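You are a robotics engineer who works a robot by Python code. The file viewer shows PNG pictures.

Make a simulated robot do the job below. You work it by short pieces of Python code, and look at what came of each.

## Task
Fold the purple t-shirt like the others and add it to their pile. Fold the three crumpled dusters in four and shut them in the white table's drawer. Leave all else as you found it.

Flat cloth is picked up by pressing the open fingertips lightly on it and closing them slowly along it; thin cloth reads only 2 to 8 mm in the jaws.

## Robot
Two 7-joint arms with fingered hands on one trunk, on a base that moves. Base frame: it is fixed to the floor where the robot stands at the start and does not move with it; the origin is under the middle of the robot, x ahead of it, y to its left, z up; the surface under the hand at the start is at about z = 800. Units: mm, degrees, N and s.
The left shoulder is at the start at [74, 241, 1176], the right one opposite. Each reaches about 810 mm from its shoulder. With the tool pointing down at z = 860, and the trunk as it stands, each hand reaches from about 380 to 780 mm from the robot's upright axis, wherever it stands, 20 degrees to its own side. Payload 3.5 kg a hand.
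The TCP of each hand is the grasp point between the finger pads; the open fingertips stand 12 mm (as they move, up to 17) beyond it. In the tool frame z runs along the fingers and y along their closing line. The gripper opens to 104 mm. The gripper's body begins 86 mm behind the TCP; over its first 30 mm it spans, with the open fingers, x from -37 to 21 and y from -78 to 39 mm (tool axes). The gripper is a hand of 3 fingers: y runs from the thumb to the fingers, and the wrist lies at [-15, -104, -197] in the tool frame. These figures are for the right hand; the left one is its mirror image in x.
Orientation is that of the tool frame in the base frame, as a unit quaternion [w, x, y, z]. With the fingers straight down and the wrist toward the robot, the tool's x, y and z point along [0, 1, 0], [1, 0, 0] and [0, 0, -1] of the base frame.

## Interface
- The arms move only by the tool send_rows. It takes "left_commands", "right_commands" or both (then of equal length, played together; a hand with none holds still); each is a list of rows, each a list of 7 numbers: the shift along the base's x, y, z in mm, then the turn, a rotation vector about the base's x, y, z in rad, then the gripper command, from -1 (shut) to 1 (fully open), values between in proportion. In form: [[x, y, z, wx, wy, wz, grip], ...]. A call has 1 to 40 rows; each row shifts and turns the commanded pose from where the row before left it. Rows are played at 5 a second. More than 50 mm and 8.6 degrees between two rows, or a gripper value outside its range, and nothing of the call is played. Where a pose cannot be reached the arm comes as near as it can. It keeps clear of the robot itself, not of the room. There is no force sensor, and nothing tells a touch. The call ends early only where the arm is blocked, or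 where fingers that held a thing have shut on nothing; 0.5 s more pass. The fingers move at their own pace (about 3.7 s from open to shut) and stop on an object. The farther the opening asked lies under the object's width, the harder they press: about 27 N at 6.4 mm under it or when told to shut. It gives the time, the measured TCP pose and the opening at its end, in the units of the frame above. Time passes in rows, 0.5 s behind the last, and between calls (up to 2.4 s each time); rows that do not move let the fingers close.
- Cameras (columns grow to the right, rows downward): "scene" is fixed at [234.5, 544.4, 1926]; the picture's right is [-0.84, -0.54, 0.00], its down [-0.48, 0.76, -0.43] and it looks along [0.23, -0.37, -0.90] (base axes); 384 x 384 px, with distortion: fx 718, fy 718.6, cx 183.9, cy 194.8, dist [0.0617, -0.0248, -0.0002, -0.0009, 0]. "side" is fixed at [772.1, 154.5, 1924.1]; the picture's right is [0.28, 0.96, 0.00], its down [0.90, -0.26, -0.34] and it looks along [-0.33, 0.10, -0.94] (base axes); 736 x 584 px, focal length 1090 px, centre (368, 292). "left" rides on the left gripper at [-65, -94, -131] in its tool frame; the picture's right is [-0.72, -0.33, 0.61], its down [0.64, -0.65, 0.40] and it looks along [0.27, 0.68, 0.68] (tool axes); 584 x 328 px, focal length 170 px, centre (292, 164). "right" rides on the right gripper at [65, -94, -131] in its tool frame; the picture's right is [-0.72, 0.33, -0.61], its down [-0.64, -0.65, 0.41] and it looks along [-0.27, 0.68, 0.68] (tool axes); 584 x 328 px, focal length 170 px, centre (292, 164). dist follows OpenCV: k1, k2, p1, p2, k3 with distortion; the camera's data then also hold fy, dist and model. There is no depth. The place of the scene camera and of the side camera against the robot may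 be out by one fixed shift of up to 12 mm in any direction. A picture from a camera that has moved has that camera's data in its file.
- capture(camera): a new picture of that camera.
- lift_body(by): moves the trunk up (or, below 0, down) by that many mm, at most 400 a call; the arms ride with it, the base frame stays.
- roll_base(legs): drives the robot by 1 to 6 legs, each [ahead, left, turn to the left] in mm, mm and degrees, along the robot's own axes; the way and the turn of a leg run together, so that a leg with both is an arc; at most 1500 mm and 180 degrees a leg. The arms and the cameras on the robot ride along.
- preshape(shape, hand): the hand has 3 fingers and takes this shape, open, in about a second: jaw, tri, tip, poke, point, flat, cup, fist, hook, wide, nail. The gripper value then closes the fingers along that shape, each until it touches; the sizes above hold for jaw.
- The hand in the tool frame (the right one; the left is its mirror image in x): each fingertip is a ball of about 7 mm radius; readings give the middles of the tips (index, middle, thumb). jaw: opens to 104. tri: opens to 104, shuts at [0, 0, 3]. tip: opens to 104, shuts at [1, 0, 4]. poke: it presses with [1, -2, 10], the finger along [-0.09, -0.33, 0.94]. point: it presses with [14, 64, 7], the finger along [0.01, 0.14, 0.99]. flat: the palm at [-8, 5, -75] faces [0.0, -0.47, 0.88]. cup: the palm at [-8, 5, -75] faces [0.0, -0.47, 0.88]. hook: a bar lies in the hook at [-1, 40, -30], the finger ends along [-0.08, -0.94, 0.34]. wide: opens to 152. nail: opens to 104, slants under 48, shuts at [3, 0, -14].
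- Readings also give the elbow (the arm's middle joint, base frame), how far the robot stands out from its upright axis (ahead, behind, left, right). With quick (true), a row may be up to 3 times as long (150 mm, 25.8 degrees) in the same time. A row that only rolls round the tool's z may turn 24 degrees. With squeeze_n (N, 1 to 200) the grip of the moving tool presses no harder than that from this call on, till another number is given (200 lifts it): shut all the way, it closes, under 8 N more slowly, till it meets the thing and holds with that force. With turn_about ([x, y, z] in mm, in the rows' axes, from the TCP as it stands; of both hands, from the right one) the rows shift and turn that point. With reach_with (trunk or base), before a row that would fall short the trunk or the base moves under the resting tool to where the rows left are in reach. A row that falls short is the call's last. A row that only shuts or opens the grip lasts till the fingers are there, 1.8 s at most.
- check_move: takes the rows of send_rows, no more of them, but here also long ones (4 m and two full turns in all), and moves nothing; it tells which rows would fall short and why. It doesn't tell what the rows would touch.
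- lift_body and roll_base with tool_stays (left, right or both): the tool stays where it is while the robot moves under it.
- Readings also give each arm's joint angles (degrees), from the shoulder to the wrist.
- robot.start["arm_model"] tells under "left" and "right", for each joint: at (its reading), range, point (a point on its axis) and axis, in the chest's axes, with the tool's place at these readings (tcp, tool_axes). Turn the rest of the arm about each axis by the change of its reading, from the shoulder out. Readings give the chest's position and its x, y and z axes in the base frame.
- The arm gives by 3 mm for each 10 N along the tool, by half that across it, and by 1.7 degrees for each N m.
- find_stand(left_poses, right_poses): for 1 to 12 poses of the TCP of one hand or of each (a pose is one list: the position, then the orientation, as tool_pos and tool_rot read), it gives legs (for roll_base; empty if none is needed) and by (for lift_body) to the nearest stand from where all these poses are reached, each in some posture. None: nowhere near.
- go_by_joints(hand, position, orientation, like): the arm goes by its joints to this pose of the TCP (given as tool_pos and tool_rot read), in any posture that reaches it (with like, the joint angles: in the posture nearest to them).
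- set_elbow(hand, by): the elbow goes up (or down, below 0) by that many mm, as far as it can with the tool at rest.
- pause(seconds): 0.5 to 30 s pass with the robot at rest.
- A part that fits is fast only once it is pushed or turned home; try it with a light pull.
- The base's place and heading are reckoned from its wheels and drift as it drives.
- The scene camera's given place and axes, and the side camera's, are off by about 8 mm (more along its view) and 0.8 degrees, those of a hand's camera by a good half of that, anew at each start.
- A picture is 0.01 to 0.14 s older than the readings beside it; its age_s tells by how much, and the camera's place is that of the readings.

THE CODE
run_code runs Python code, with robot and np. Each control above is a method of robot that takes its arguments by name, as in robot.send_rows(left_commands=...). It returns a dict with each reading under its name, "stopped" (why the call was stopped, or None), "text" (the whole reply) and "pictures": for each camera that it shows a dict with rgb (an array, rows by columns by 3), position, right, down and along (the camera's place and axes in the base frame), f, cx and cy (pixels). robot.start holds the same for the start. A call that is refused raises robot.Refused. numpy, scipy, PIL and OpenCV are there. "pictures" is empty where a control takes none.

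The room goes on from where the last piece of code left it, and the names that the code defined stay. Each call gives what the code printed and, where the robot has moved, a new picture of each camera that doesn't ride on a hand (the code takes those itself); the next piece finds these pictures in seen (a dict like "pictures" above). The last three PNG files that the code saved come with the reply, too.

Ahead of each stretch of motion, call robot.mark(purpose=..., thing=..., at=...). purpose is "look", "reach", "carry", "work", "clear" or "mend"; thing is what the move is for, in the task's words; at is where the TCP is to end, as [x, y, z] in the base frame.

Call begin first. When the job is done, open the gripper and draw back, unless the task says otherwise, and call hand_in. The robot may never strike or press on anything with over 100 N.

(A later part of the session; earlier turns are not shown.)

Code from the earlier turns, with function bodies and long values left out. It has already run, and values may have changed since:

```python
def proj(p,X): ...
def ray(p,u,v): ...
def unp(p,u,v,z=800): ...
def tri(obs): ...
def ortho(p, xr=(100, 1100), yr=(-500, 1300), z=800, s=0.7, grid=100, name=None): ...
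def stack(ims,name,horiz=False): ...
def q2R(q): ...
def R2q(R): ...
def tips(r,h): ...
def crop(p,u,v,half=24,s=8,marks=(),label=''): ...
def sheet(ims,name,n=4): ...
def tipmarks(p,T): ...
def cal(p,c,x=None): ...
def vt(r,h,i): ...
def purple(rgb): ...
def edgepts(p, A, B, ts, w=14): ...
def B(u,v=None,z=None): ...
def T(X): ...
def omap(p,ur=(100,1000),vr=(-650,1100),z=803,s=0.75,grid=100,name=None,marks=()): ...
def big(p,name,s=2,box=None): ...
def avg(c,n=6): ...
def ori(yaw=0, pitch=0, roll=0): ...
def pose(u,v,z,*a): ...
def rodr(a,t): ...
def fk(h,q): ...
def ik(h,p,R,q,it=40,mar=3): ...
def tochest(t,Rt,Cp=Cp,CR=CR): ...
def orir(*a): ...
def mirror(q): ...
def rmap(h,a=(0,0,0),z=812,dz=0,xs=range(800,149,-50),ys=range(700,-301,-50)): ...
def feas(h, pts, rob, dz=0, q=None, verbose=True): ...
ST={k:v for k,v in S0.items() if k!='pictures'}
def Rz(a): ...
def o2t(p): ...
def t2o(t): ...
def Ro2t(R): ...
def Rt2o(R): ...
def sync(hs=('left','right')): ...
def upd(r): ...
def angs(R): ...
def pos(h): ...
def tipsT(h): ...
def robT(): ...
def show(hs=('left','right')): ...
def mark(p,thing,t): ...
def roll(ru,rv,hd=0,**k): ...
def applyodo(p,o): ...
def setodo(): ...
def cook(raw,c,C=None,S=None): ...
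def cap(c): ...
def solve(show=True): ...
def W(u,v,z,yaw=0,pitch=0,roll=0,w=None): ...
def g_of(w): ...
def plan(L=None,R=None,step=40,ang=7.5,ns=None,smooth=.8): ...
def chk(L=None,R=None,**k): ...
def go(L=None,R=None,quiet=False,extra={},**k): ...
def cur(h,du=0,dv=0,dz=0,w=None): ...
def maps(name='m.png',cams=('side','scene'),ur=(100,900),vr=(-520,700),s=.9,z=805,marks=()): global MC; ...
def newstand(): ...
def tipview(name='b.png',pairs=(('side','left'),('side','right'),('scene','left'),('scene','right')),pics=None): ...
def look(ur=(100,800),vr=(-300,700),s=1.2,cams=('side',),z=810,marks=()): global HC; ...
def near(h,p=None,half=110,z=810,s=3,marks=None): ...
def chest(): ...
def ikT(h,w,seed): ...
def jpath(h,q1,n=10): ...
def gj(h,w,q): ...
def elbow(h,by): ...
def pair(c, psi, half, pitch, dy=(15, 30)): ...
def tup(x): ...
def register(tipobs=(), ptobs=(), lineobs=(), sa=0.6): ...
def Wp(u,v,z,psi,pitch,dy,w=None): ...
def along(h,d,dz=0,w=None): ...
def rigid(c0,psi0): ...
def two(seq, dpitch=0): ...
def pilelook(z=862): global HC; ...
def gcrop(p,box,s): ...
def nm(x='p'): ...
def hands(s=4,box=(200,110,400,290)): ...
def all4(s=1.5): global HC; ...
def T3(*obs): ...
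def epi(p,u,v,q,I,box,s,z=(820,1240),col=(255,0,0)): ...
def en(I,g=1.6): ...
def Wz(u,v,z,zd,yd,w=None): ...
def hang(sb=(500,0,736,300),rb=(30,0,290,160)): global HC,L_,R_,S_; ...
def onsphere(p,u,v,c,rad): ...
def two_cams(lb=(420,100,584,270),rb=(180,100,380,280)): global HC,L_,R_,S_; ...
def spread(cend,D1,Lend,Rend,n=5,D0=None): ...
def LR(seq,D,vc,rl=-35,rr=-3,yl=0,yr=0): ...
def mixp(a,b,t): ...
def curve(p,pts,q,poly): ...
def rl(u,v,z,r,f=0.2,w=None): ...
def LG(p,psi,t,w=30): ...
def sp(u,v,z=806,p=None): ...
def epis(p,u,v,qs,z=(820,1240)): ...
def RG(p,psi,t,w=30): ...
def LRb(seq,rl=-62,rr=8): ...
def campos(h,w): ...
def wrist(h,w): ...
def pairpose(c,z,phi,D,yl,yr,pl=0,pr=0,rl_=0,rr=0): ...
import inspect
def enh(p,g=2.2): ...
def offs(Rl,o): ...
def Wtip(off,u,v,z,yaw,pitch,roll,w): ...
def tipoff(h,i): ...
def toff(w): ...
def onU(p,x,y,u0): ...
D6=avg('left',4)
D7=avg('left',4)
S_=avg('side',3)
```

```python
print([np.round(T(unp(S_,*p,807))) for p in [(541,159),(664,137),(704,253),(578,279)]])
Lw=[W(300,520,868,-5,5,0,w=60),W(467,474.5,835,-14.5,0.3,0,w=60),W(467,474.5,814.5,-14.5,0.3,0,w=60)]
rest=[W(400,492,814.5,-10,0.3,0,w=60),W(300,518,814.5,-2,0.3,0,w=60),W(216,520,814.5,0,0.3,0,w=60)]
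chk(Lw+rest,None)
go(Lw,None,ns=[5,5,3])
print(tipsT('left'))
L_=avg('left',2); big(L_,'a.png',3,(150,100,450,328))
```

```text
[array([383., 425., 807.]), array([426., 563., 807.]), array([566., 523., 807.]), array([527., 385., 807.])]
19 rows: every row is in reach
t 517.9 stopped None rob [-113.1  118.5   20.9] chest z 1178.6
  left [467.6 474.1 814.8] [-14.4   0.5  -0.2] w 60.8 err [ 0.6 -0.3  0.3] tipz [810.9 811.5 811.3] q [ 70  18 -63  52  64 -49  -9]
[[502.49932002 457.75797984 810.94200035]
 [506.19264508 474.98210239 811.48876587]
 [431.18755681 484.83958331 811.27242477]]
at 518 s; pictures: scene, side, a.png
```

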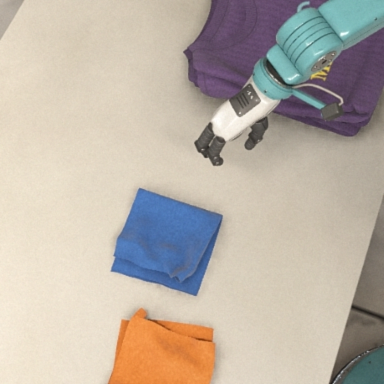

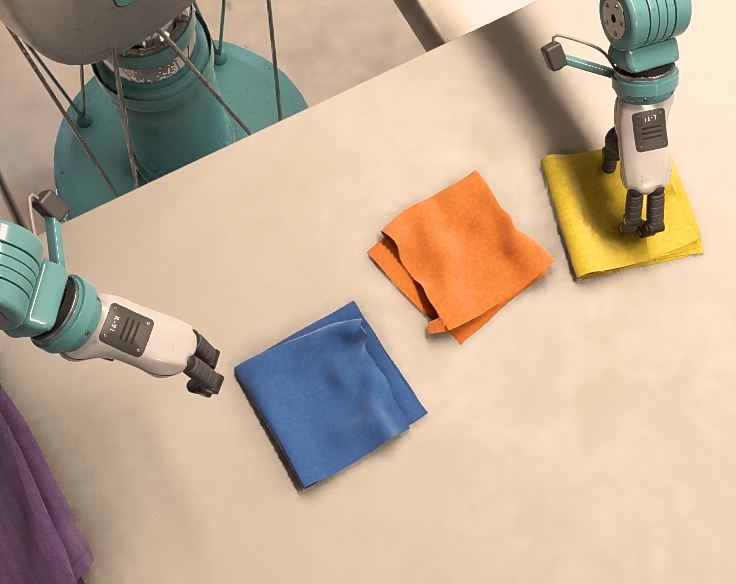

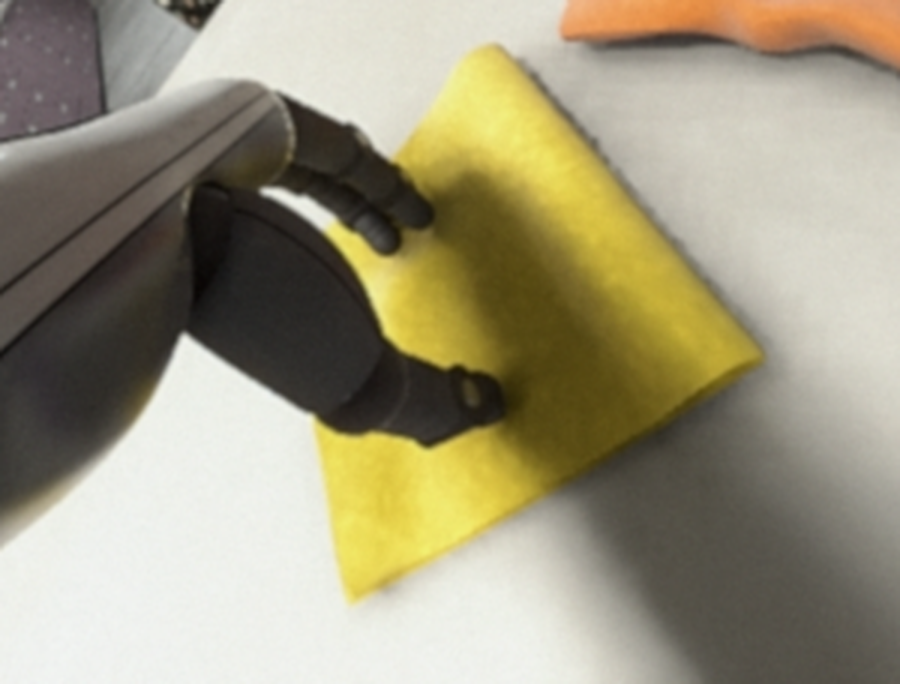

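```python
mark('carry','yellow duster: slide it to the table edge over the drawer',(216,520,813))
go([W(467,474.5,812.8,-14.5,0.3,0,w=60),W(410,490,812.8,-10,0.3,0,w=60)],None,ns=[1,6])
print(tipsT('left'))
L_=avg('left',2); big(L_,'a.png',3,(150,100,450,328))
```

```text
t 519.7 stopped None rob [-113.1  118.5   20.9] chest z 1178.8
  left [410.8 489.5 814.1] [-10.2   0.5  -0. ] w 57.0 err [ 0.8 -0.5  1.3] tipz [811.6 810.1 811.9] q [ 64  32 -64  75  56 -51   8]
[[444.80137016 477.76939242 811.60217417]
 [449.21468316 494.35009686 810.11123199]
 [372.98727278 496.56066281 811.87341927]]
at 520 s; pictures: scene, side, a.png
```

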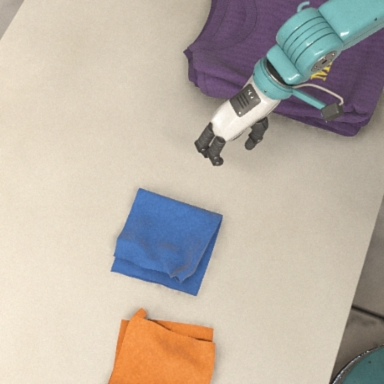

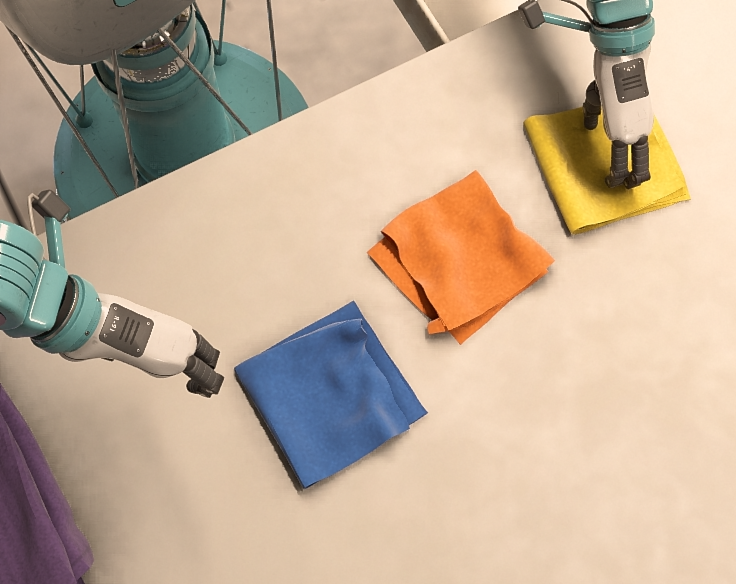

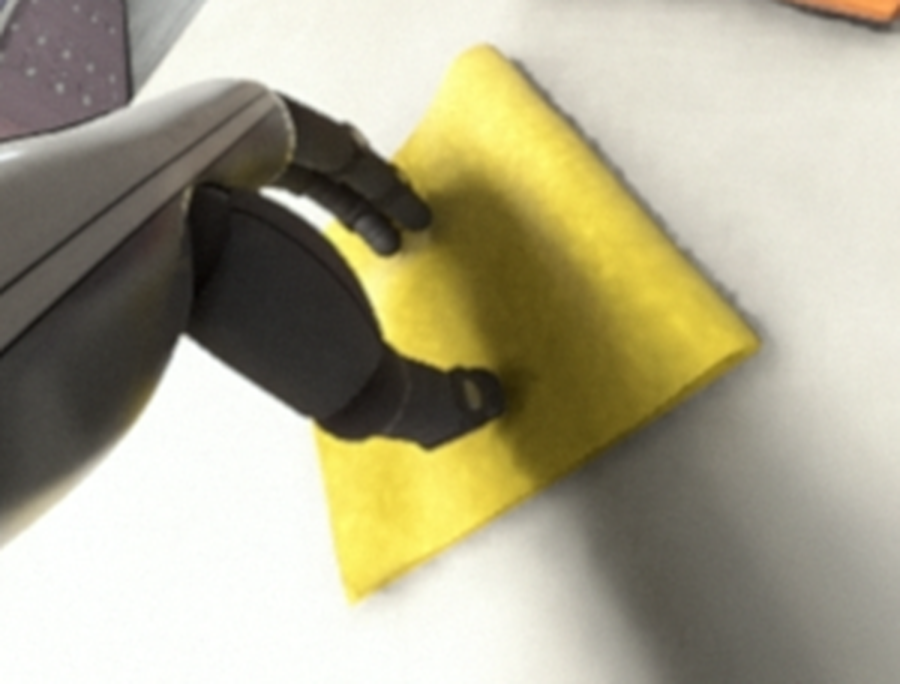

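```python
go([W(310,515,812.8,-2,0.3,0,w=60),W(215,520,813,1.5,0.3,0,w=60)],None,ns=[8,8])
print(tipsT('left'))
L_=avg('left',3); S_=avg('side',2); big(L_,'a.png',3,(150,100,450,328))
```

```text
t 523.3 stopped None rob [-113.1  118.5   20.9] chest z 1178.1
  left [215.6 519.1 814.5] [ 1.4  0.3 -0. ] w 62.4 err [ 0.6 -0.8  1.5] tipz [810.5 811.  810.7] q [ 43  66 -60 122  37 -52  42]
[[252.86959424 514.22303175 810.51235078]
 [253.27114828 530.93756369 811.00548004]
 [176.44912433 518.31494092 810.67985693]]
at 524 s; pictures: scene, side, a.png
```

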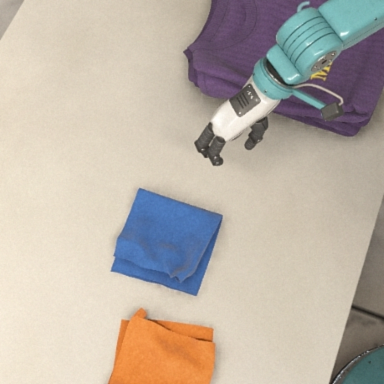

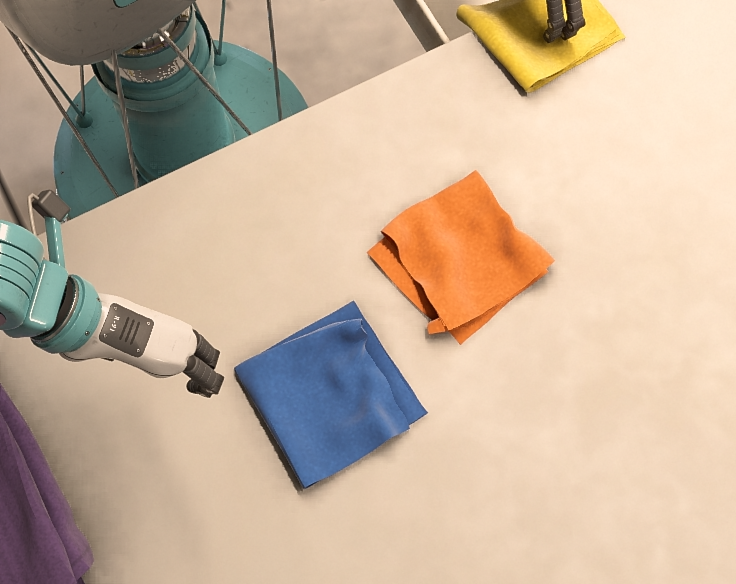

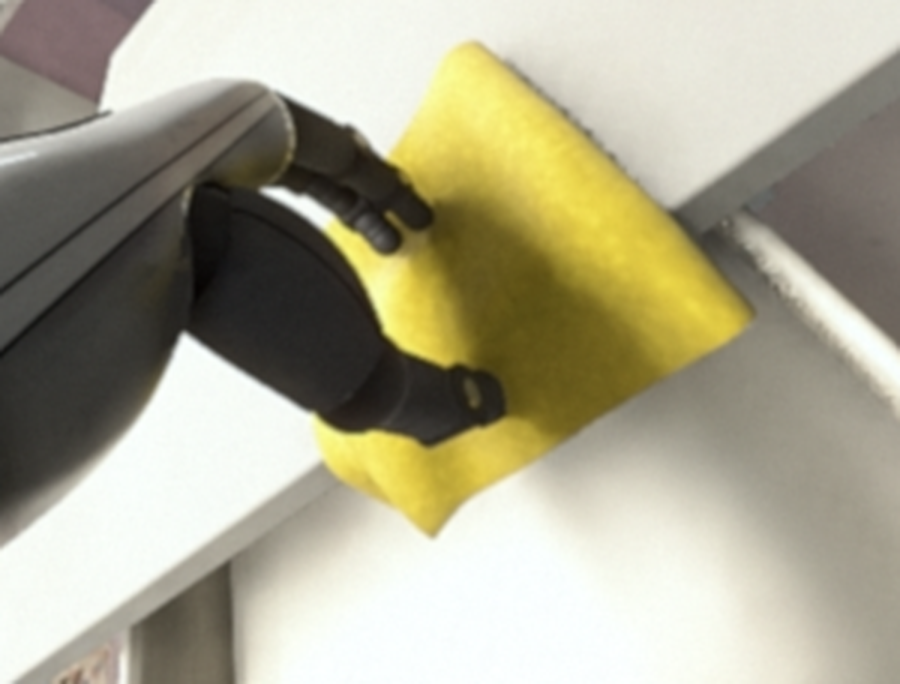

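```python
mark('reach','yellow duster: overhanging edge',(178,520,800))
Lw=[W(210,520,830,1,4,0,w=58),W(160,520,830,0,26,0,w=54),W(135,520,806,0,50,0,w=50)]
rest=[W(176,520,800,0,50,0,w=50),W(140,520,795,0,40,0,w=0),W(100,520,750,0,25,0,w=0),W(55,520,714,0,12,0,w=0)]
if chk(Lw+rest,None):
    go(Lw,None,ns=[2,4,4])
    L2=avg('left',3); S2=avg('side',2)
    stack([gcrop(L2,(220,120,420,300),5),gcrop(S2,(440,0,640,110),5)],'a.png')
    print(tipsT('left'))
```

```text
16 rows: every row is in reach
t 526.4 stopped None rob [-113.1  118.5   20.9] chest z 1178.2
  left [134.8 520.1 805.9] [ 0.1 50.  -0.4] w 49.9 err [-0.2  0.1 -0.1] tipz [828.6 828.  778.3] q [  -6   73  -52  114 -102  -52  148]
[[158.89294226 513.87791282 828.57297292]
 [158.3391822  531.773477   827.97956537]
 [115.74170342 519.27157738 778.31763521]]
at 526 s; pictures: scene, side, a.png
```

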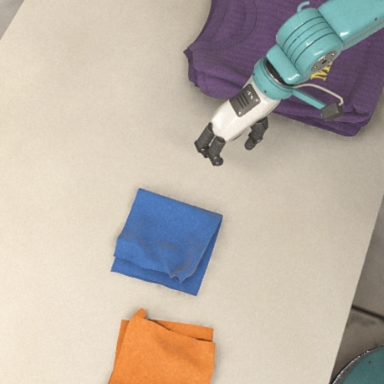

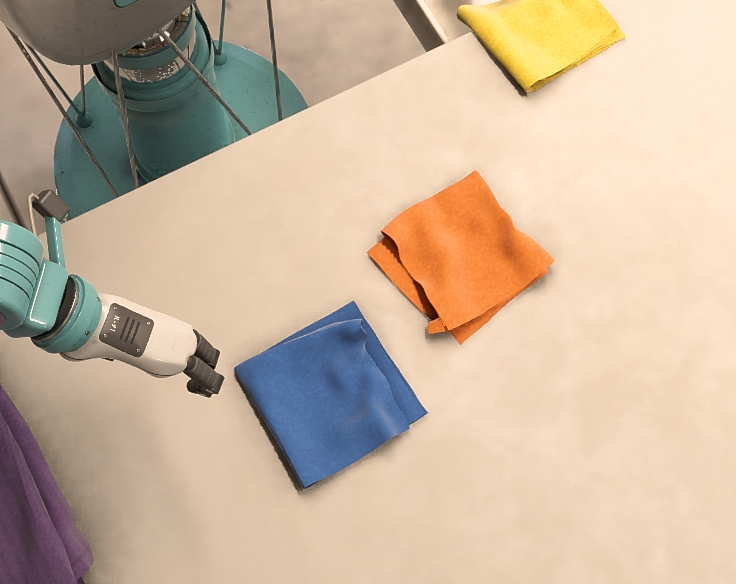

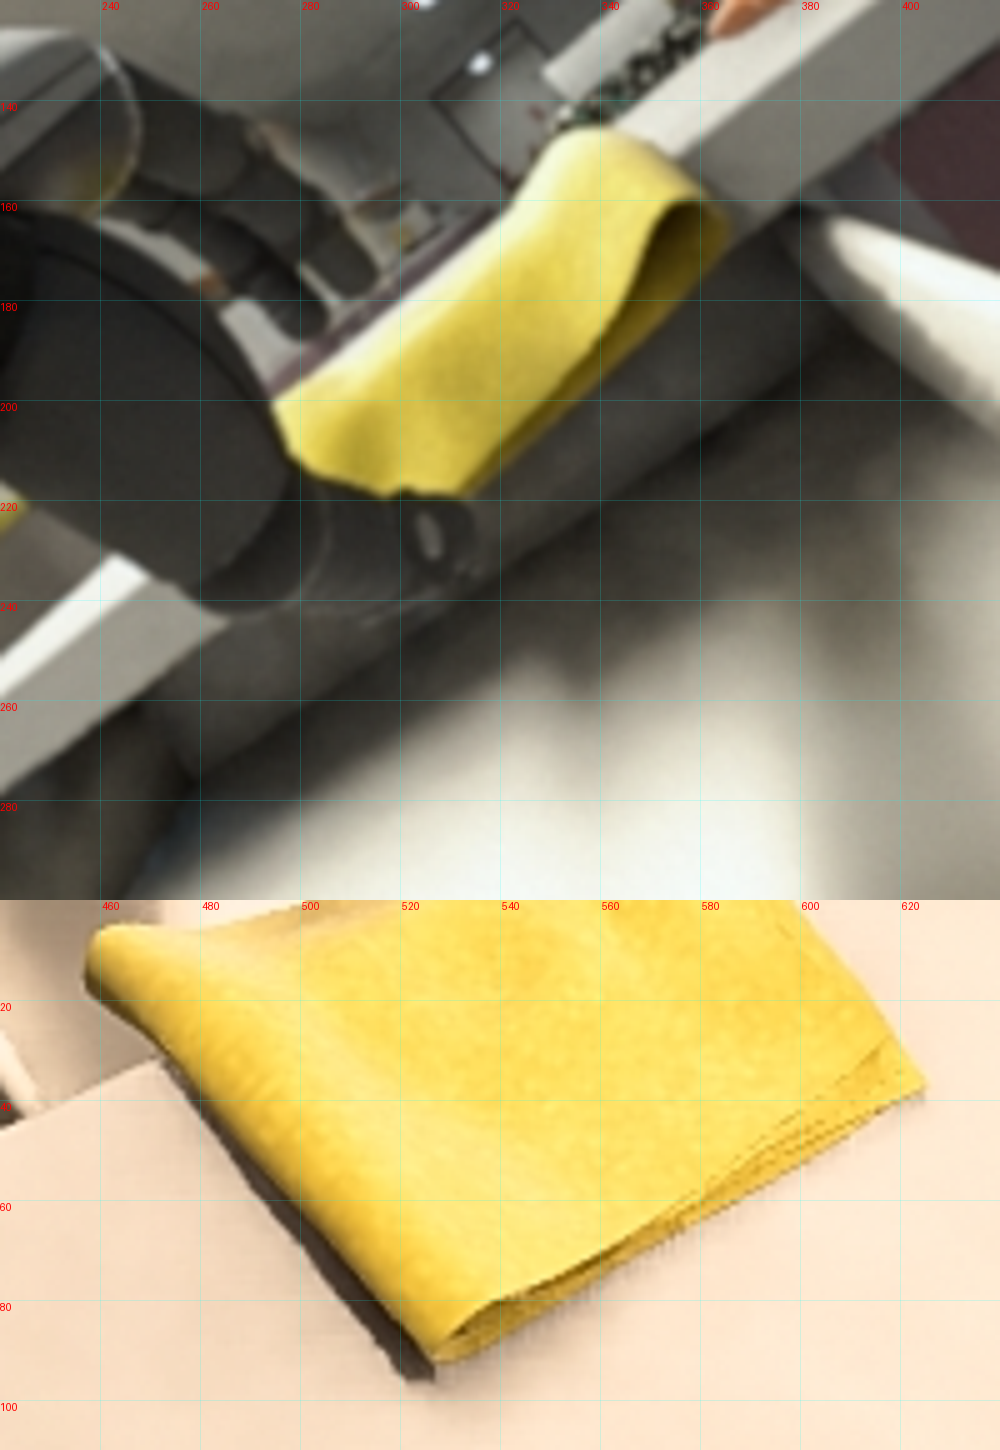

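```python
poly=[(401,204),(400,207),(370,226.7),(336.7,248.3),(306.7,265.7),(295,279.3)]
print('lower');curve(L2,[(365,169),(350,185),(335,200),(320,213),(313,218)],L_,poly)
print('upper');curve(L2,[(352,162),(345,180),(335,194),(320,208)],L_,poly)
print(T(L2['position']))
```

```text
lower
(365, 169) [164.7 446.6 780.2] 0.1 397.9 208.4
(350, 185) [165.1 470.6 775.8] 0.1 375.2 223.3
(335, 200) [165.4 494.9 772. ] 0.3 355.1 236.4
(320, 213) [165.3 519.9 770.1] 0.0 335.7 248.9
(313, 218) [165.4 530.9 770.1] 0.2 327.4 253.7
upper
(352, 162) [160.4 452.2 795.4] 0.1 391.7 212.4
(345, 180) [162.8 470.8 784. ] 0.1 374.1 224.0
(335, 194) [163.9 490.4 778. ] 0.1 357.4 234.9
(320, 208) [163.9 515.2 775.2] 0.1 337.8 247.6
[-35.7388616  450.6653129  819.65140089]
at 526 s; pictures: none, as the robot has not moved
```

```python
Lw=[W(150,515,794,0,50,0,w=68),W(175,515,791,0,50,0,w=68),W(202,515,793,0,50,0,w=68)]
cl=[W(195,515,802,0,50,0,w=36),W(179,515,806,0,50,0,w=0),W(179,515,806,0,50,0,w=0)]
if chk(Lw+cl,None):
    go(Lw,None,ns=[4,2,3])
    print(tipsT('left'))
    L2=avg('left',2)
    gcrop(L2,(220,120,420,300),5).save('a.png')
```

```text
6 rows: every row is in reach
t 528.6 stopped None rob [-113.1  118.5   20.9] chest z 1178.2
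  left [202.9 514.9 793.3] [ 0.2 50.  -0.2] w 67.2 err [ 0.9 -0.1  0.3] tipz [821.9 822.1 759.6] q [  4  63 -50 108 -99 -40 145]
[[233.11956125 509.88987566 821.89586035]
 [231.48697272 526.6865557  822.11078874]
 [179.1127198  514.87988283 759.61230791]]
at 529 s; pictures: scene, side, a.png
```

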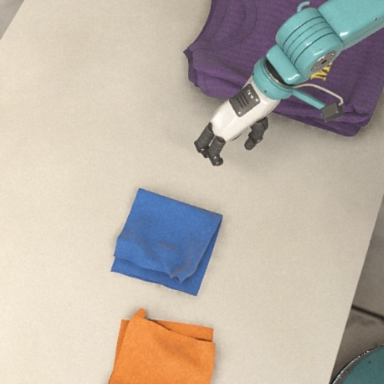

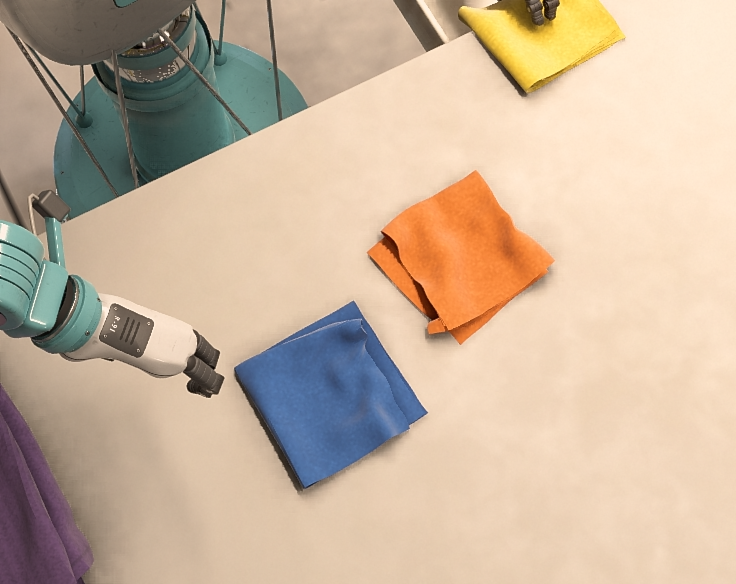

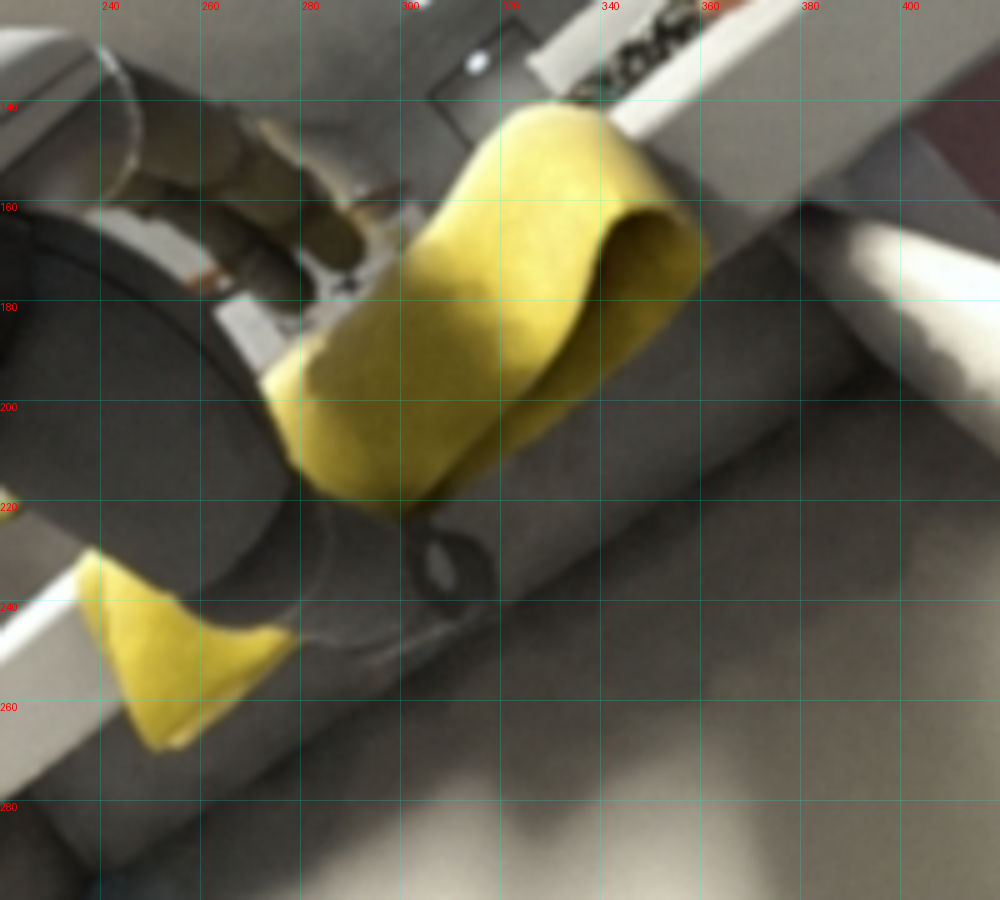

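```python
def onV(p,x,y,v0):
    c=T(p['position']); a=T(unp(p,x,y,c[2]-10)); t=(v0-c[1])/(a[1]-c[1]); return c+t*(a-c)
for X in [(165,495,772),(165,505,771),(165,515,770),(165,535,770),(165,590,768),(165,447,780)]: print(X,np.round(proj(L2,B(X)),1))
print('thumb',np.round(proj(L2,B(tipsT('left')[2])),1))
```

```text
(165, 495, 772) [318.3 218. ]
(165, 505, 771) [309.9 225.6]
(165, 515, 770) [301.7 233. ]
(165, 535, 770) [284.8 245.1]
(165, 590, 768) [245.3 275.9]
(165, 447, 780) [361.  173.5]
thumb [312.3 234.2]
at 529 s; pictures: none, as the robot has not moved
```

```python
go(cl,None,ns=[7,8,1],smooth=0)
print(tipsT('left'))
L2=avg('left',2); S2=avg('side',2)
stack([gcrop(L2,(220,120,420,300),5),gcrop(S2,(440,0,640,110),5)],'a.png')
```

```text
t 532.3 stopped None rob [-113.1  118.5   20.9] chest z 1178.2
  left [178.9 515.2 806. ] [ 0.2 49.9 -0.2] w 10.2 err [-0.1  0.2  0. ] tipz [812.  812.6 800.6] q [  0  68 -50 112 -98 -44 144]
[[188.6363965  505.72019239 811.9789848 ]
 [189.66080148 524.82565265 812.56377752]
 [176.03394945 513.03930831 800.58166623]]
at 532 s; pictures: scene, side, a.png
```

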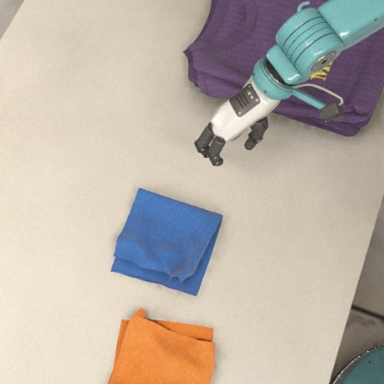

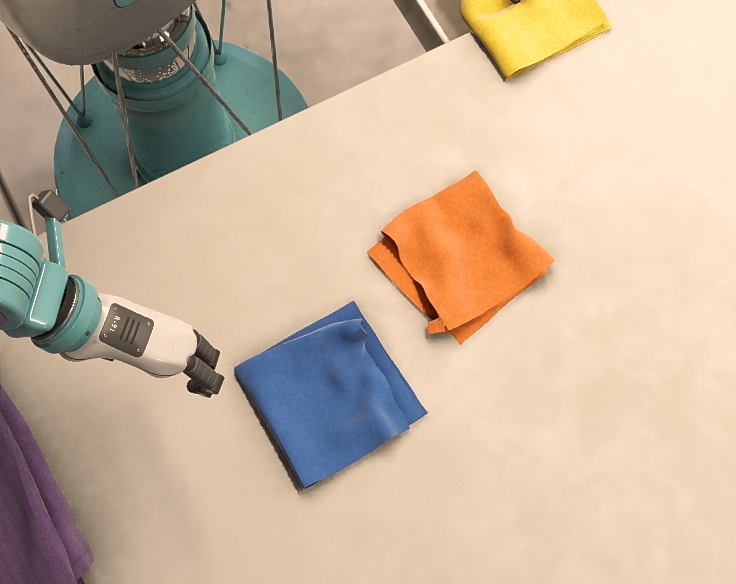

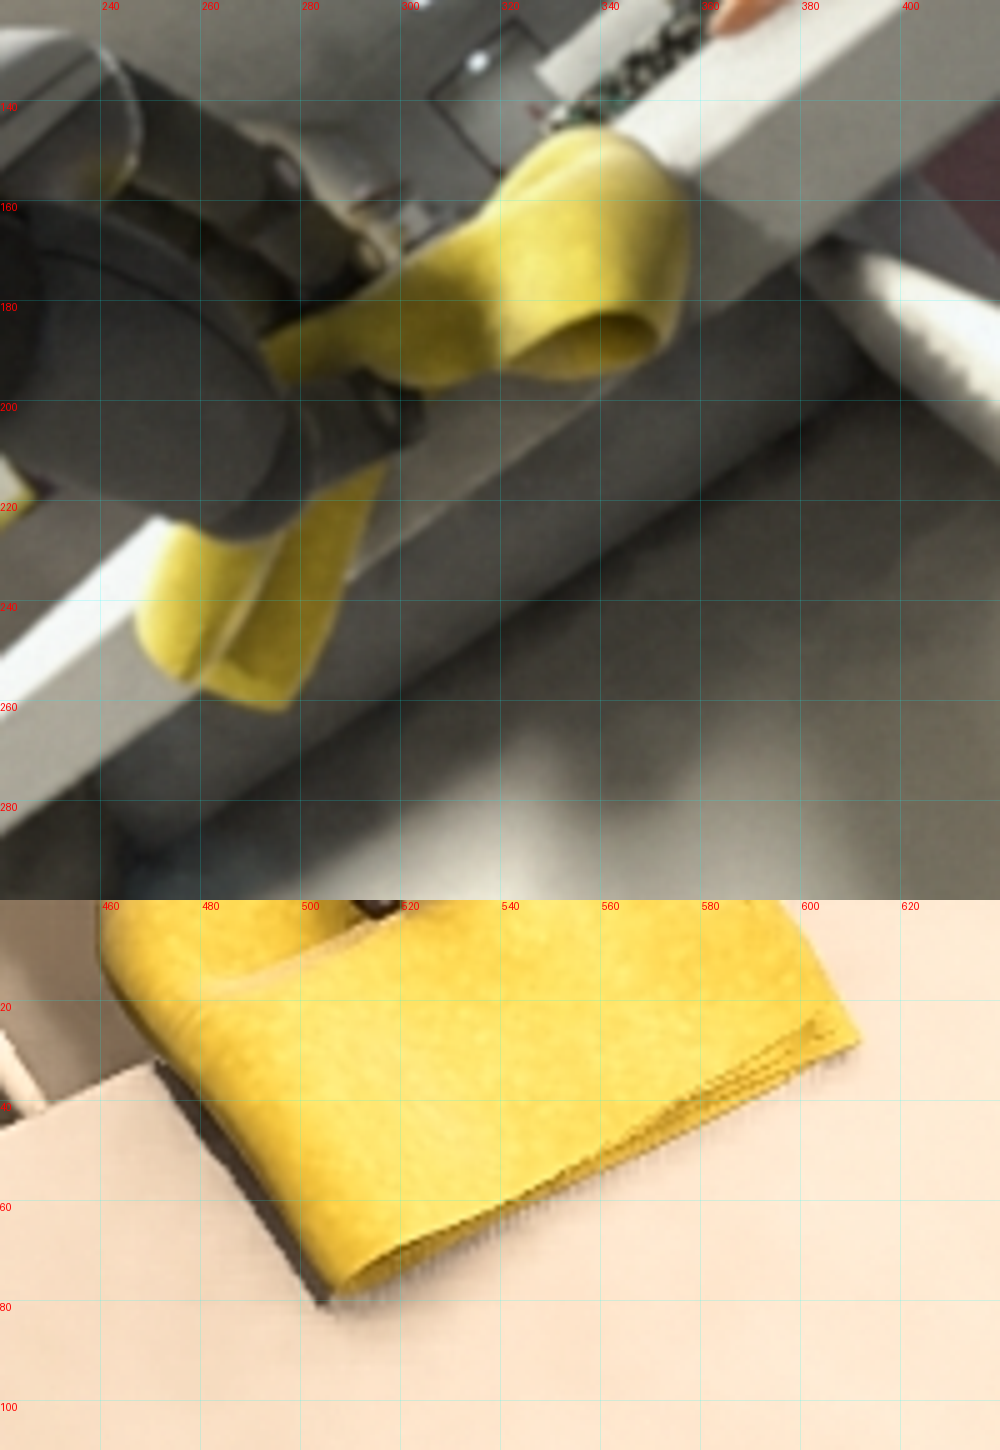

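```python
mark('carry','yellow duster: into the drawer',(70,515,714))
Lw=[W(148,515,796,0,40,0,w=0),W(122,515,768,0,28,0,w=0),W(95,515,742,0,16,0,w=0)]
if chk(Lw+[W(65,515,714,0,10,0,w=0)],None):
    go(Lw,None,ns=[3,3,4])
    L2=avg('left',2); S2=avg('side',2)
    gcrop(L2,(180,60,480,328),4).save('a.png')
```

```text
8 rows: every row is in reach
t 534.7 stopped None rob [-113.1  118.5   20.9] chest z 1178.2
  left [ 94.9 515.2 742.1] [-0.1 16.  -0.3] w 5.4 err [-0.1  0.2  0.1] tipz [741.1 741.7 738.3] q [  0  79 -53 124 -46 -30 105]
at 535 s; pictures: scene, side, a.png
```

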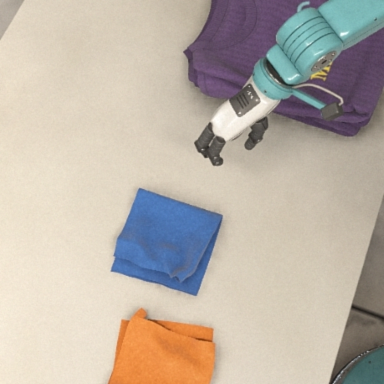

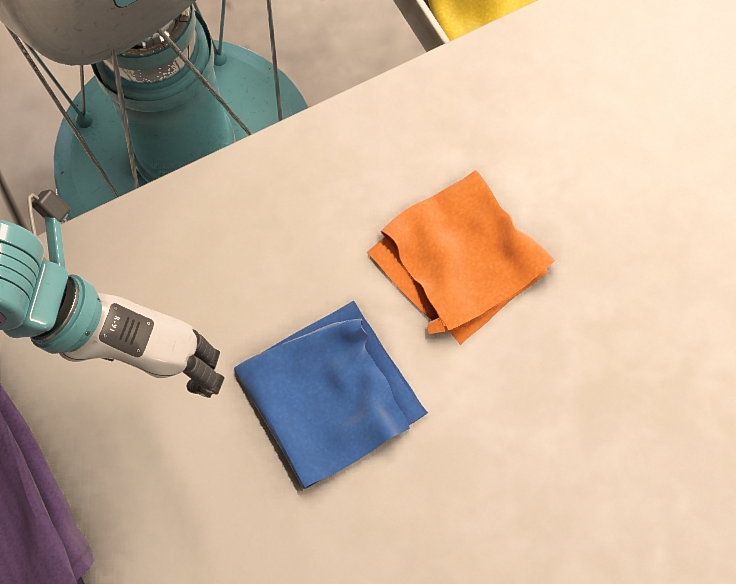

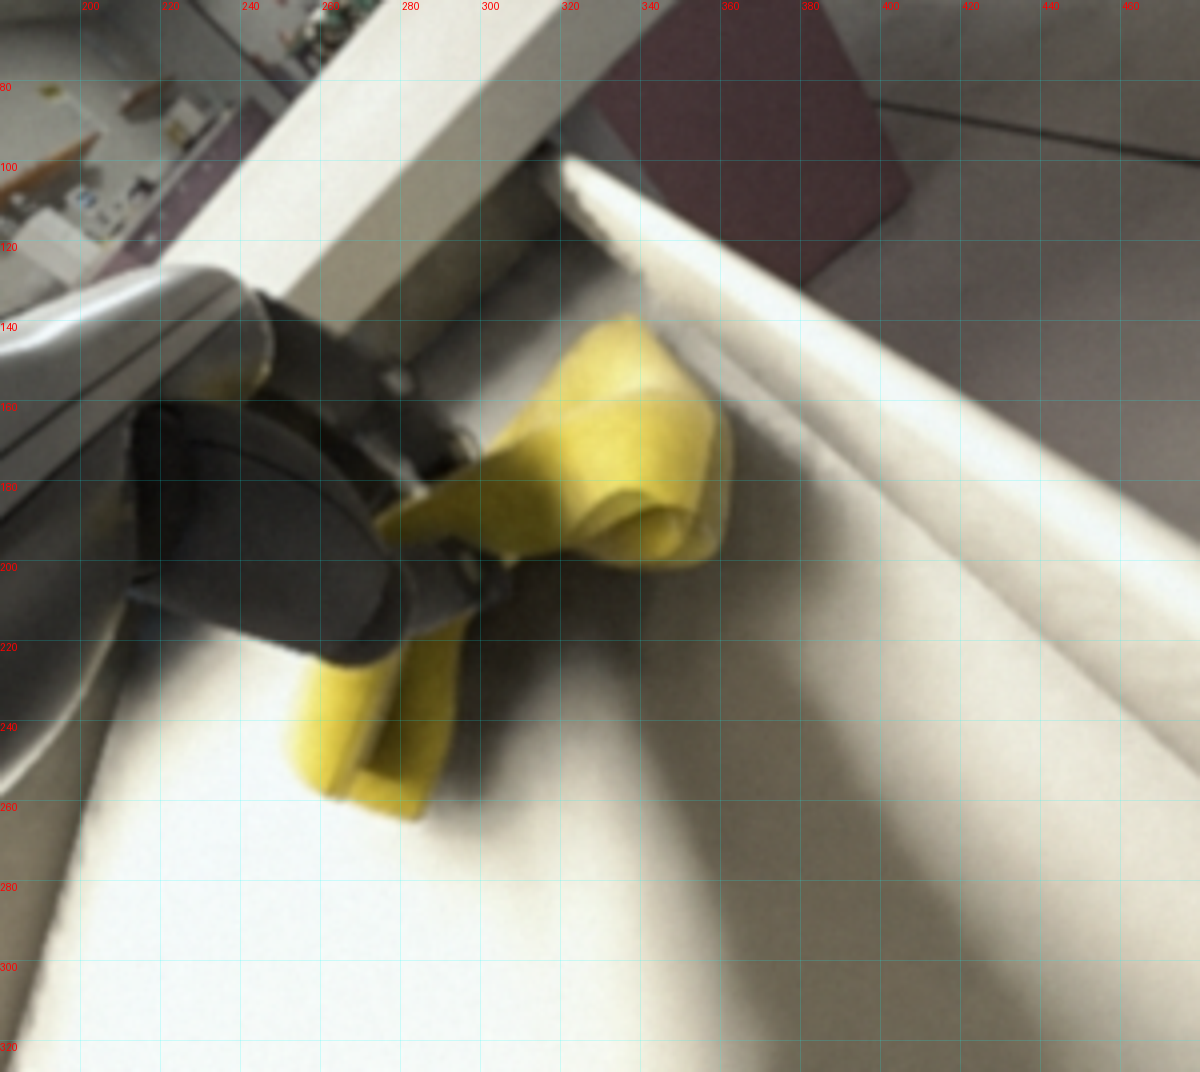

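```python
c=T(L2['position']); print(c)
for q in [(285,264),(263,259),(357,199),(338,183),(337,139),(273,191),(307,201)]:
    print(q,[ (tuple(np.round(T(unp(L2,*q,z))).astype(int).tolist()), int(np.linalg.norm(T(unp(L2,*q,z))-pos('left')))) for z in (750,735,720,705,698)])
gcrop(enh(L2,1.8),(240,130,380,280),8).save('a.png')
```

```text
[-38.9969699  446.76466771 849.39426089]
(285, 264) [((31, 533, 750), 66), ((42, 546, 735), 61), ((53, 559, 720), 64), ((63, 572, 705), 74), ((68, 578, 698), 80)]
(263, 259) [((47, 557, 750), 63), ((60, 574, 735), 68), ((73, 590, 720), 81), ((86, 607, 705), 99), ((93, 615, 698), 108)]
(357, 199) [((42, 461, 750), 76), ((54, 463, 735), 66), ((66, 465, 720), 61), ((78, 467, 705), 62), ((84, 468, 698), 65)]
(338, 183) [((65, 466, 750), 57), ((81, 469, 735), 48), ((97, 472, 720), 48), ((113, 475, 705), 57), ((120, 476, 698), 63)]
(337, 139) [((117, 443, 750), 76), ((141, 442, 735), 86), ((165, 442, 720), 103), ((188, 441, 705), 124), ((199, 441, 698), 135)]
(273, 191) [((122, 539, 750), 36), ((146, 553, 735), 64), ((171, 567, 720), 94), ((195, 581, 705), 125), ((206, 587, 698), 139)]
(307, 201) [((71, 499, 750), 30), ((88, 506, 735), 13), ((104, 514, 720), 24), ((121, 522, 705), 45), ((129, 526, 698), 56)]
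at 535 s; pictures: a.png
```

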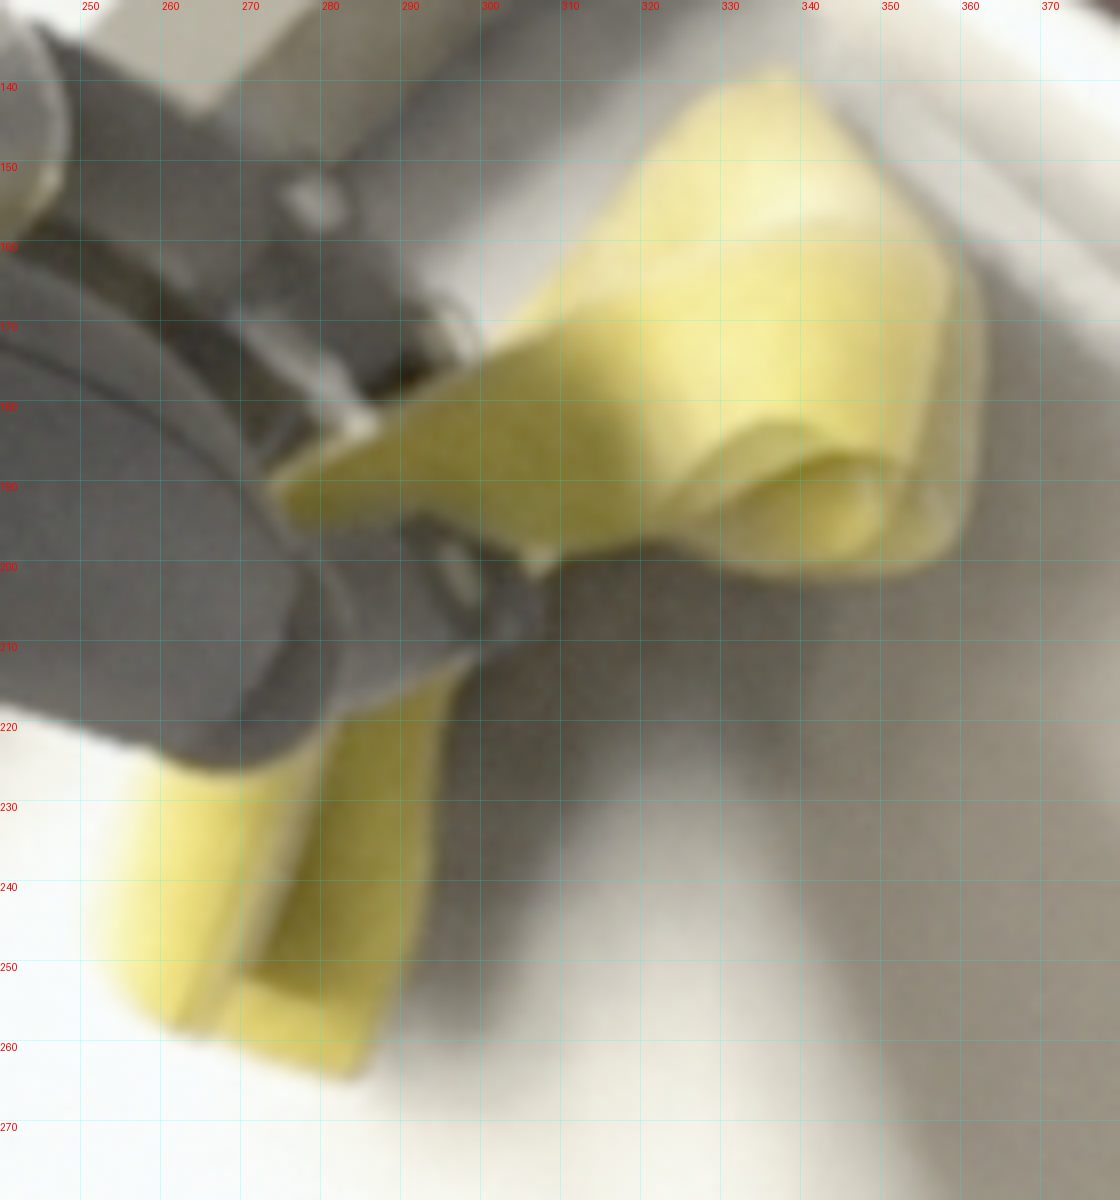

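```python
go([W(94,517,726,0,8,0,w=0),W(88,518,713,0,3,0,w=0)],None,ns=[3,4])
print(tipsT('left'))
L2=avg('left',2)
gcrop(L2,(200,100,440,328),4).save('a.png')
```

```text
t 537.6 stopped None rob [-113.1  118.5   20.9] chest z 1178.3
  left [ 89. 518. 715.] [-0.3  3.2 -0.3] w 3.5 err [1. 0. 2.] tipz [711.1 713.1 712.4] q [ 14  77 -62 122  -8 -30  74]
[[ 97.60013325 511.35309319 711.1188132 ]
 [ 97.76780531 528.86480766 713.12174662]
 [ 82.03165912 517.63749478 712.40680002]]
at 538 s; pictures: scene, side, a.png
```

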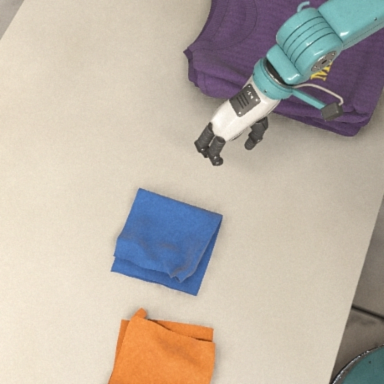

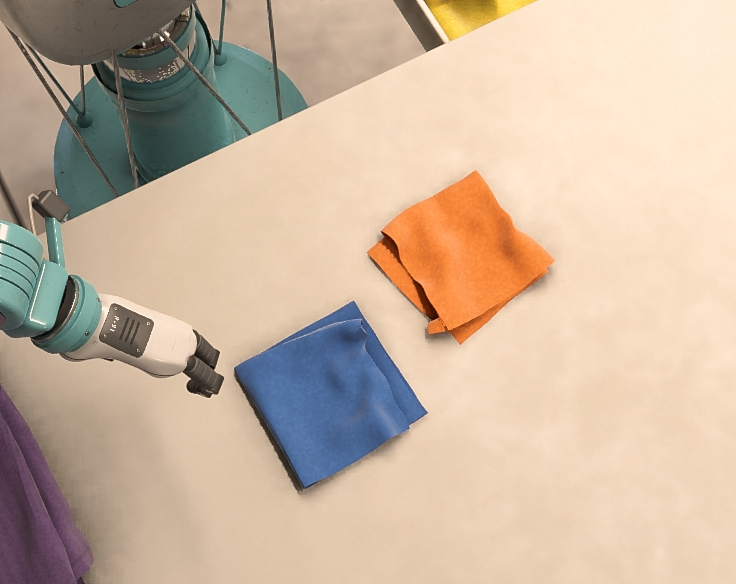

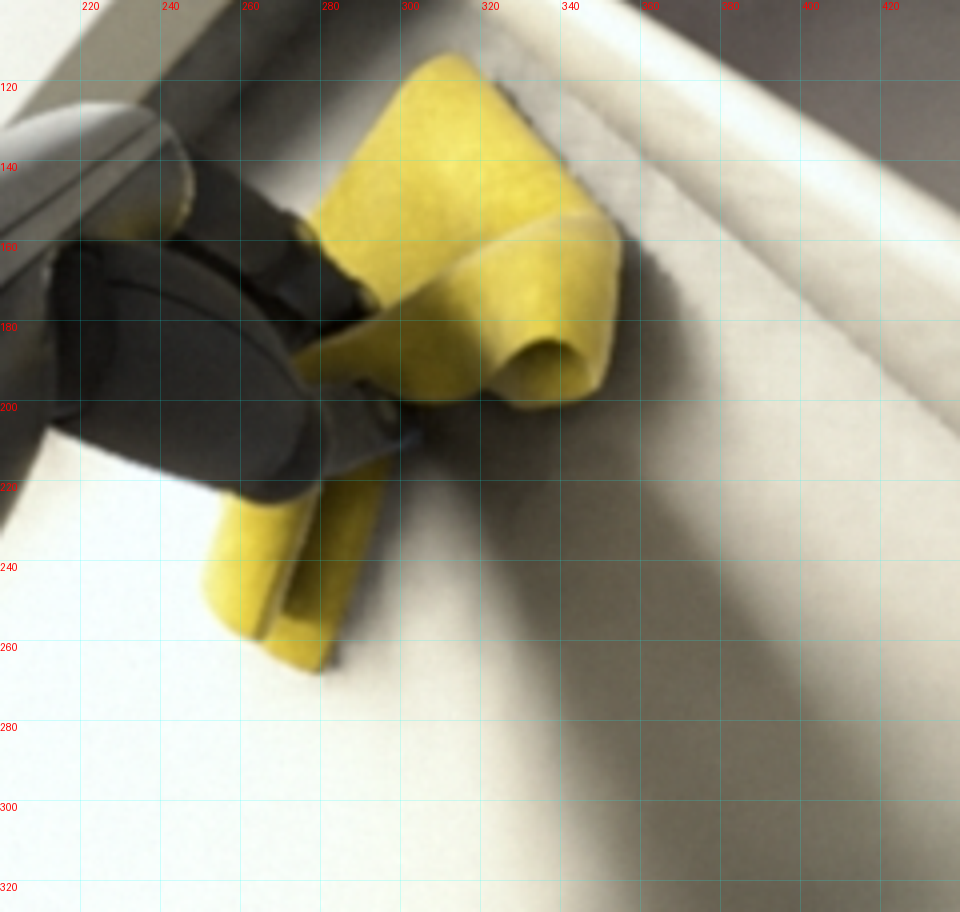

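```python
mark('clear','yellow duster: spread and let go',(88,518,714))
go([W(88,518,713.5,0,1,0,w=30),W(88,518,714,0,0.5,0,w=62)],None,ns=[6,6],smooth=0)
print(tipsT('left'))
L2=avg('left',2)
gcrop(L2,(200,100,440,328),4).save('a.png')
```

```text
t 540.8 stopped None rob [-113.1  118.5   20.9] chest z 1178.2
  left [ 87.9 518.1 714.1] [-0.3  0.7 -0.3] w 58.6 err [-0.1  0.1  0.1] tipz [710.5 710.3 711.2] q [ 17  77 -64 122  -1 -31  68]
[[125.99708844 511.35834719 710.50167738]
 [125.68052833 528.55920533 710.30100629]
 [ 50.01346843 518.12570705 711.23810864]]
at 541 s; pictures: scene, side, a.png
```

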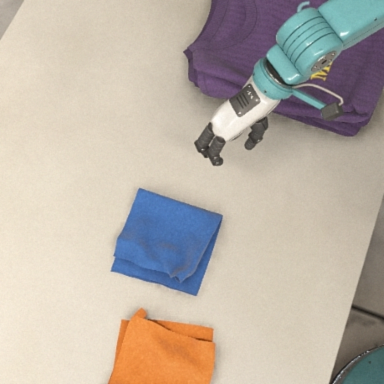

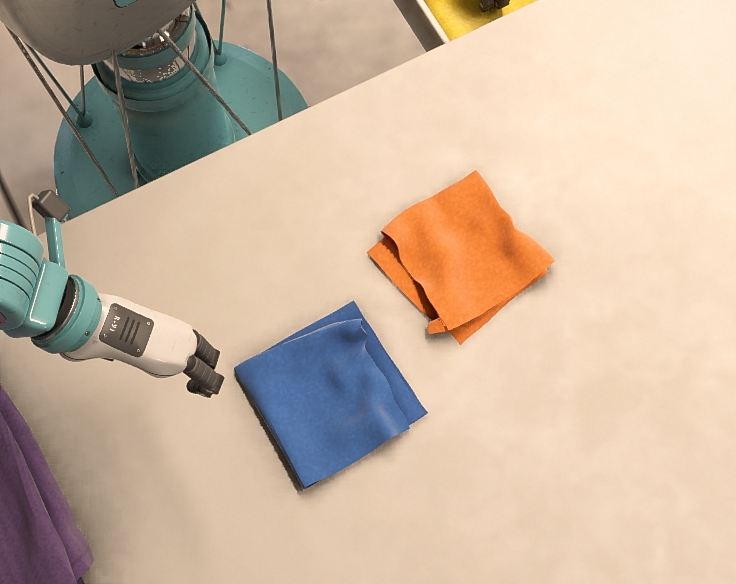

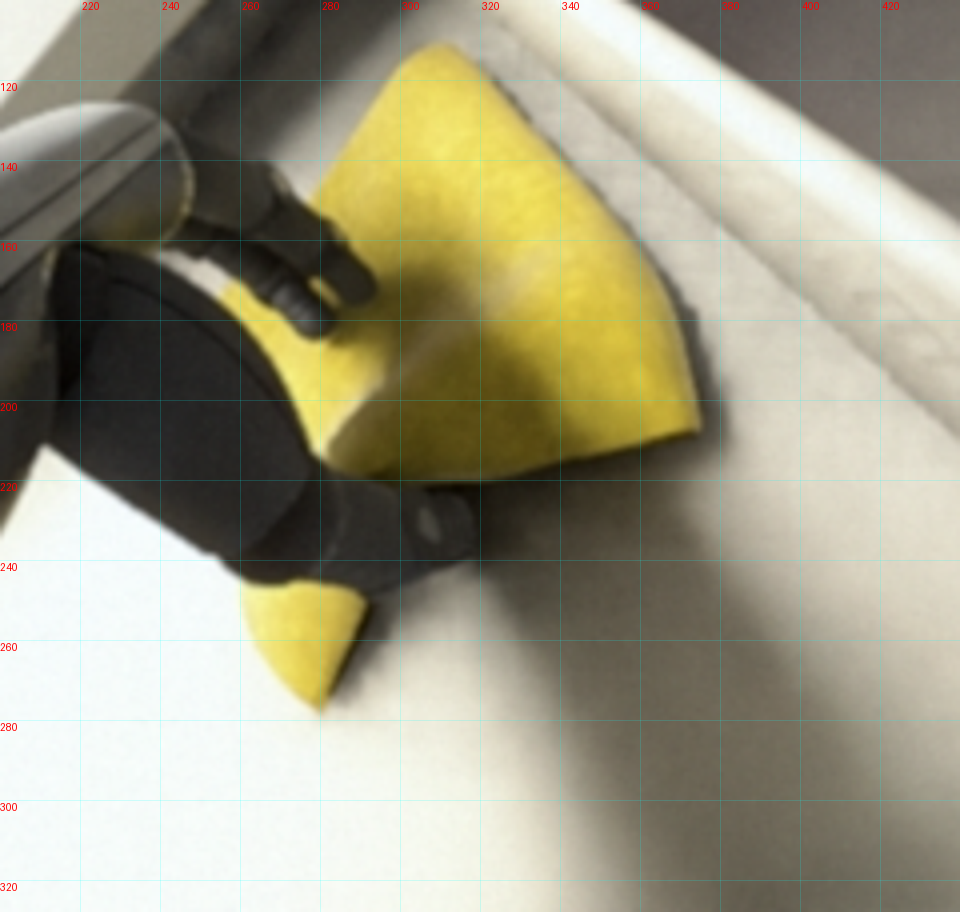

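```python
L2=avg('left',4); S2=avg('side',3)
a=omap(L2,(0,260),(400,640),706,3.2,50); b=omap(S2,(0,260),(400,640),706,3.2,50)
stack([a,b],'b.png',horiz=True)
gcrop(enh(L2,1.5),(240,100,400,300),6).save('a.png')
```

```text
at 541 s; pictures: b.png, a.png
```

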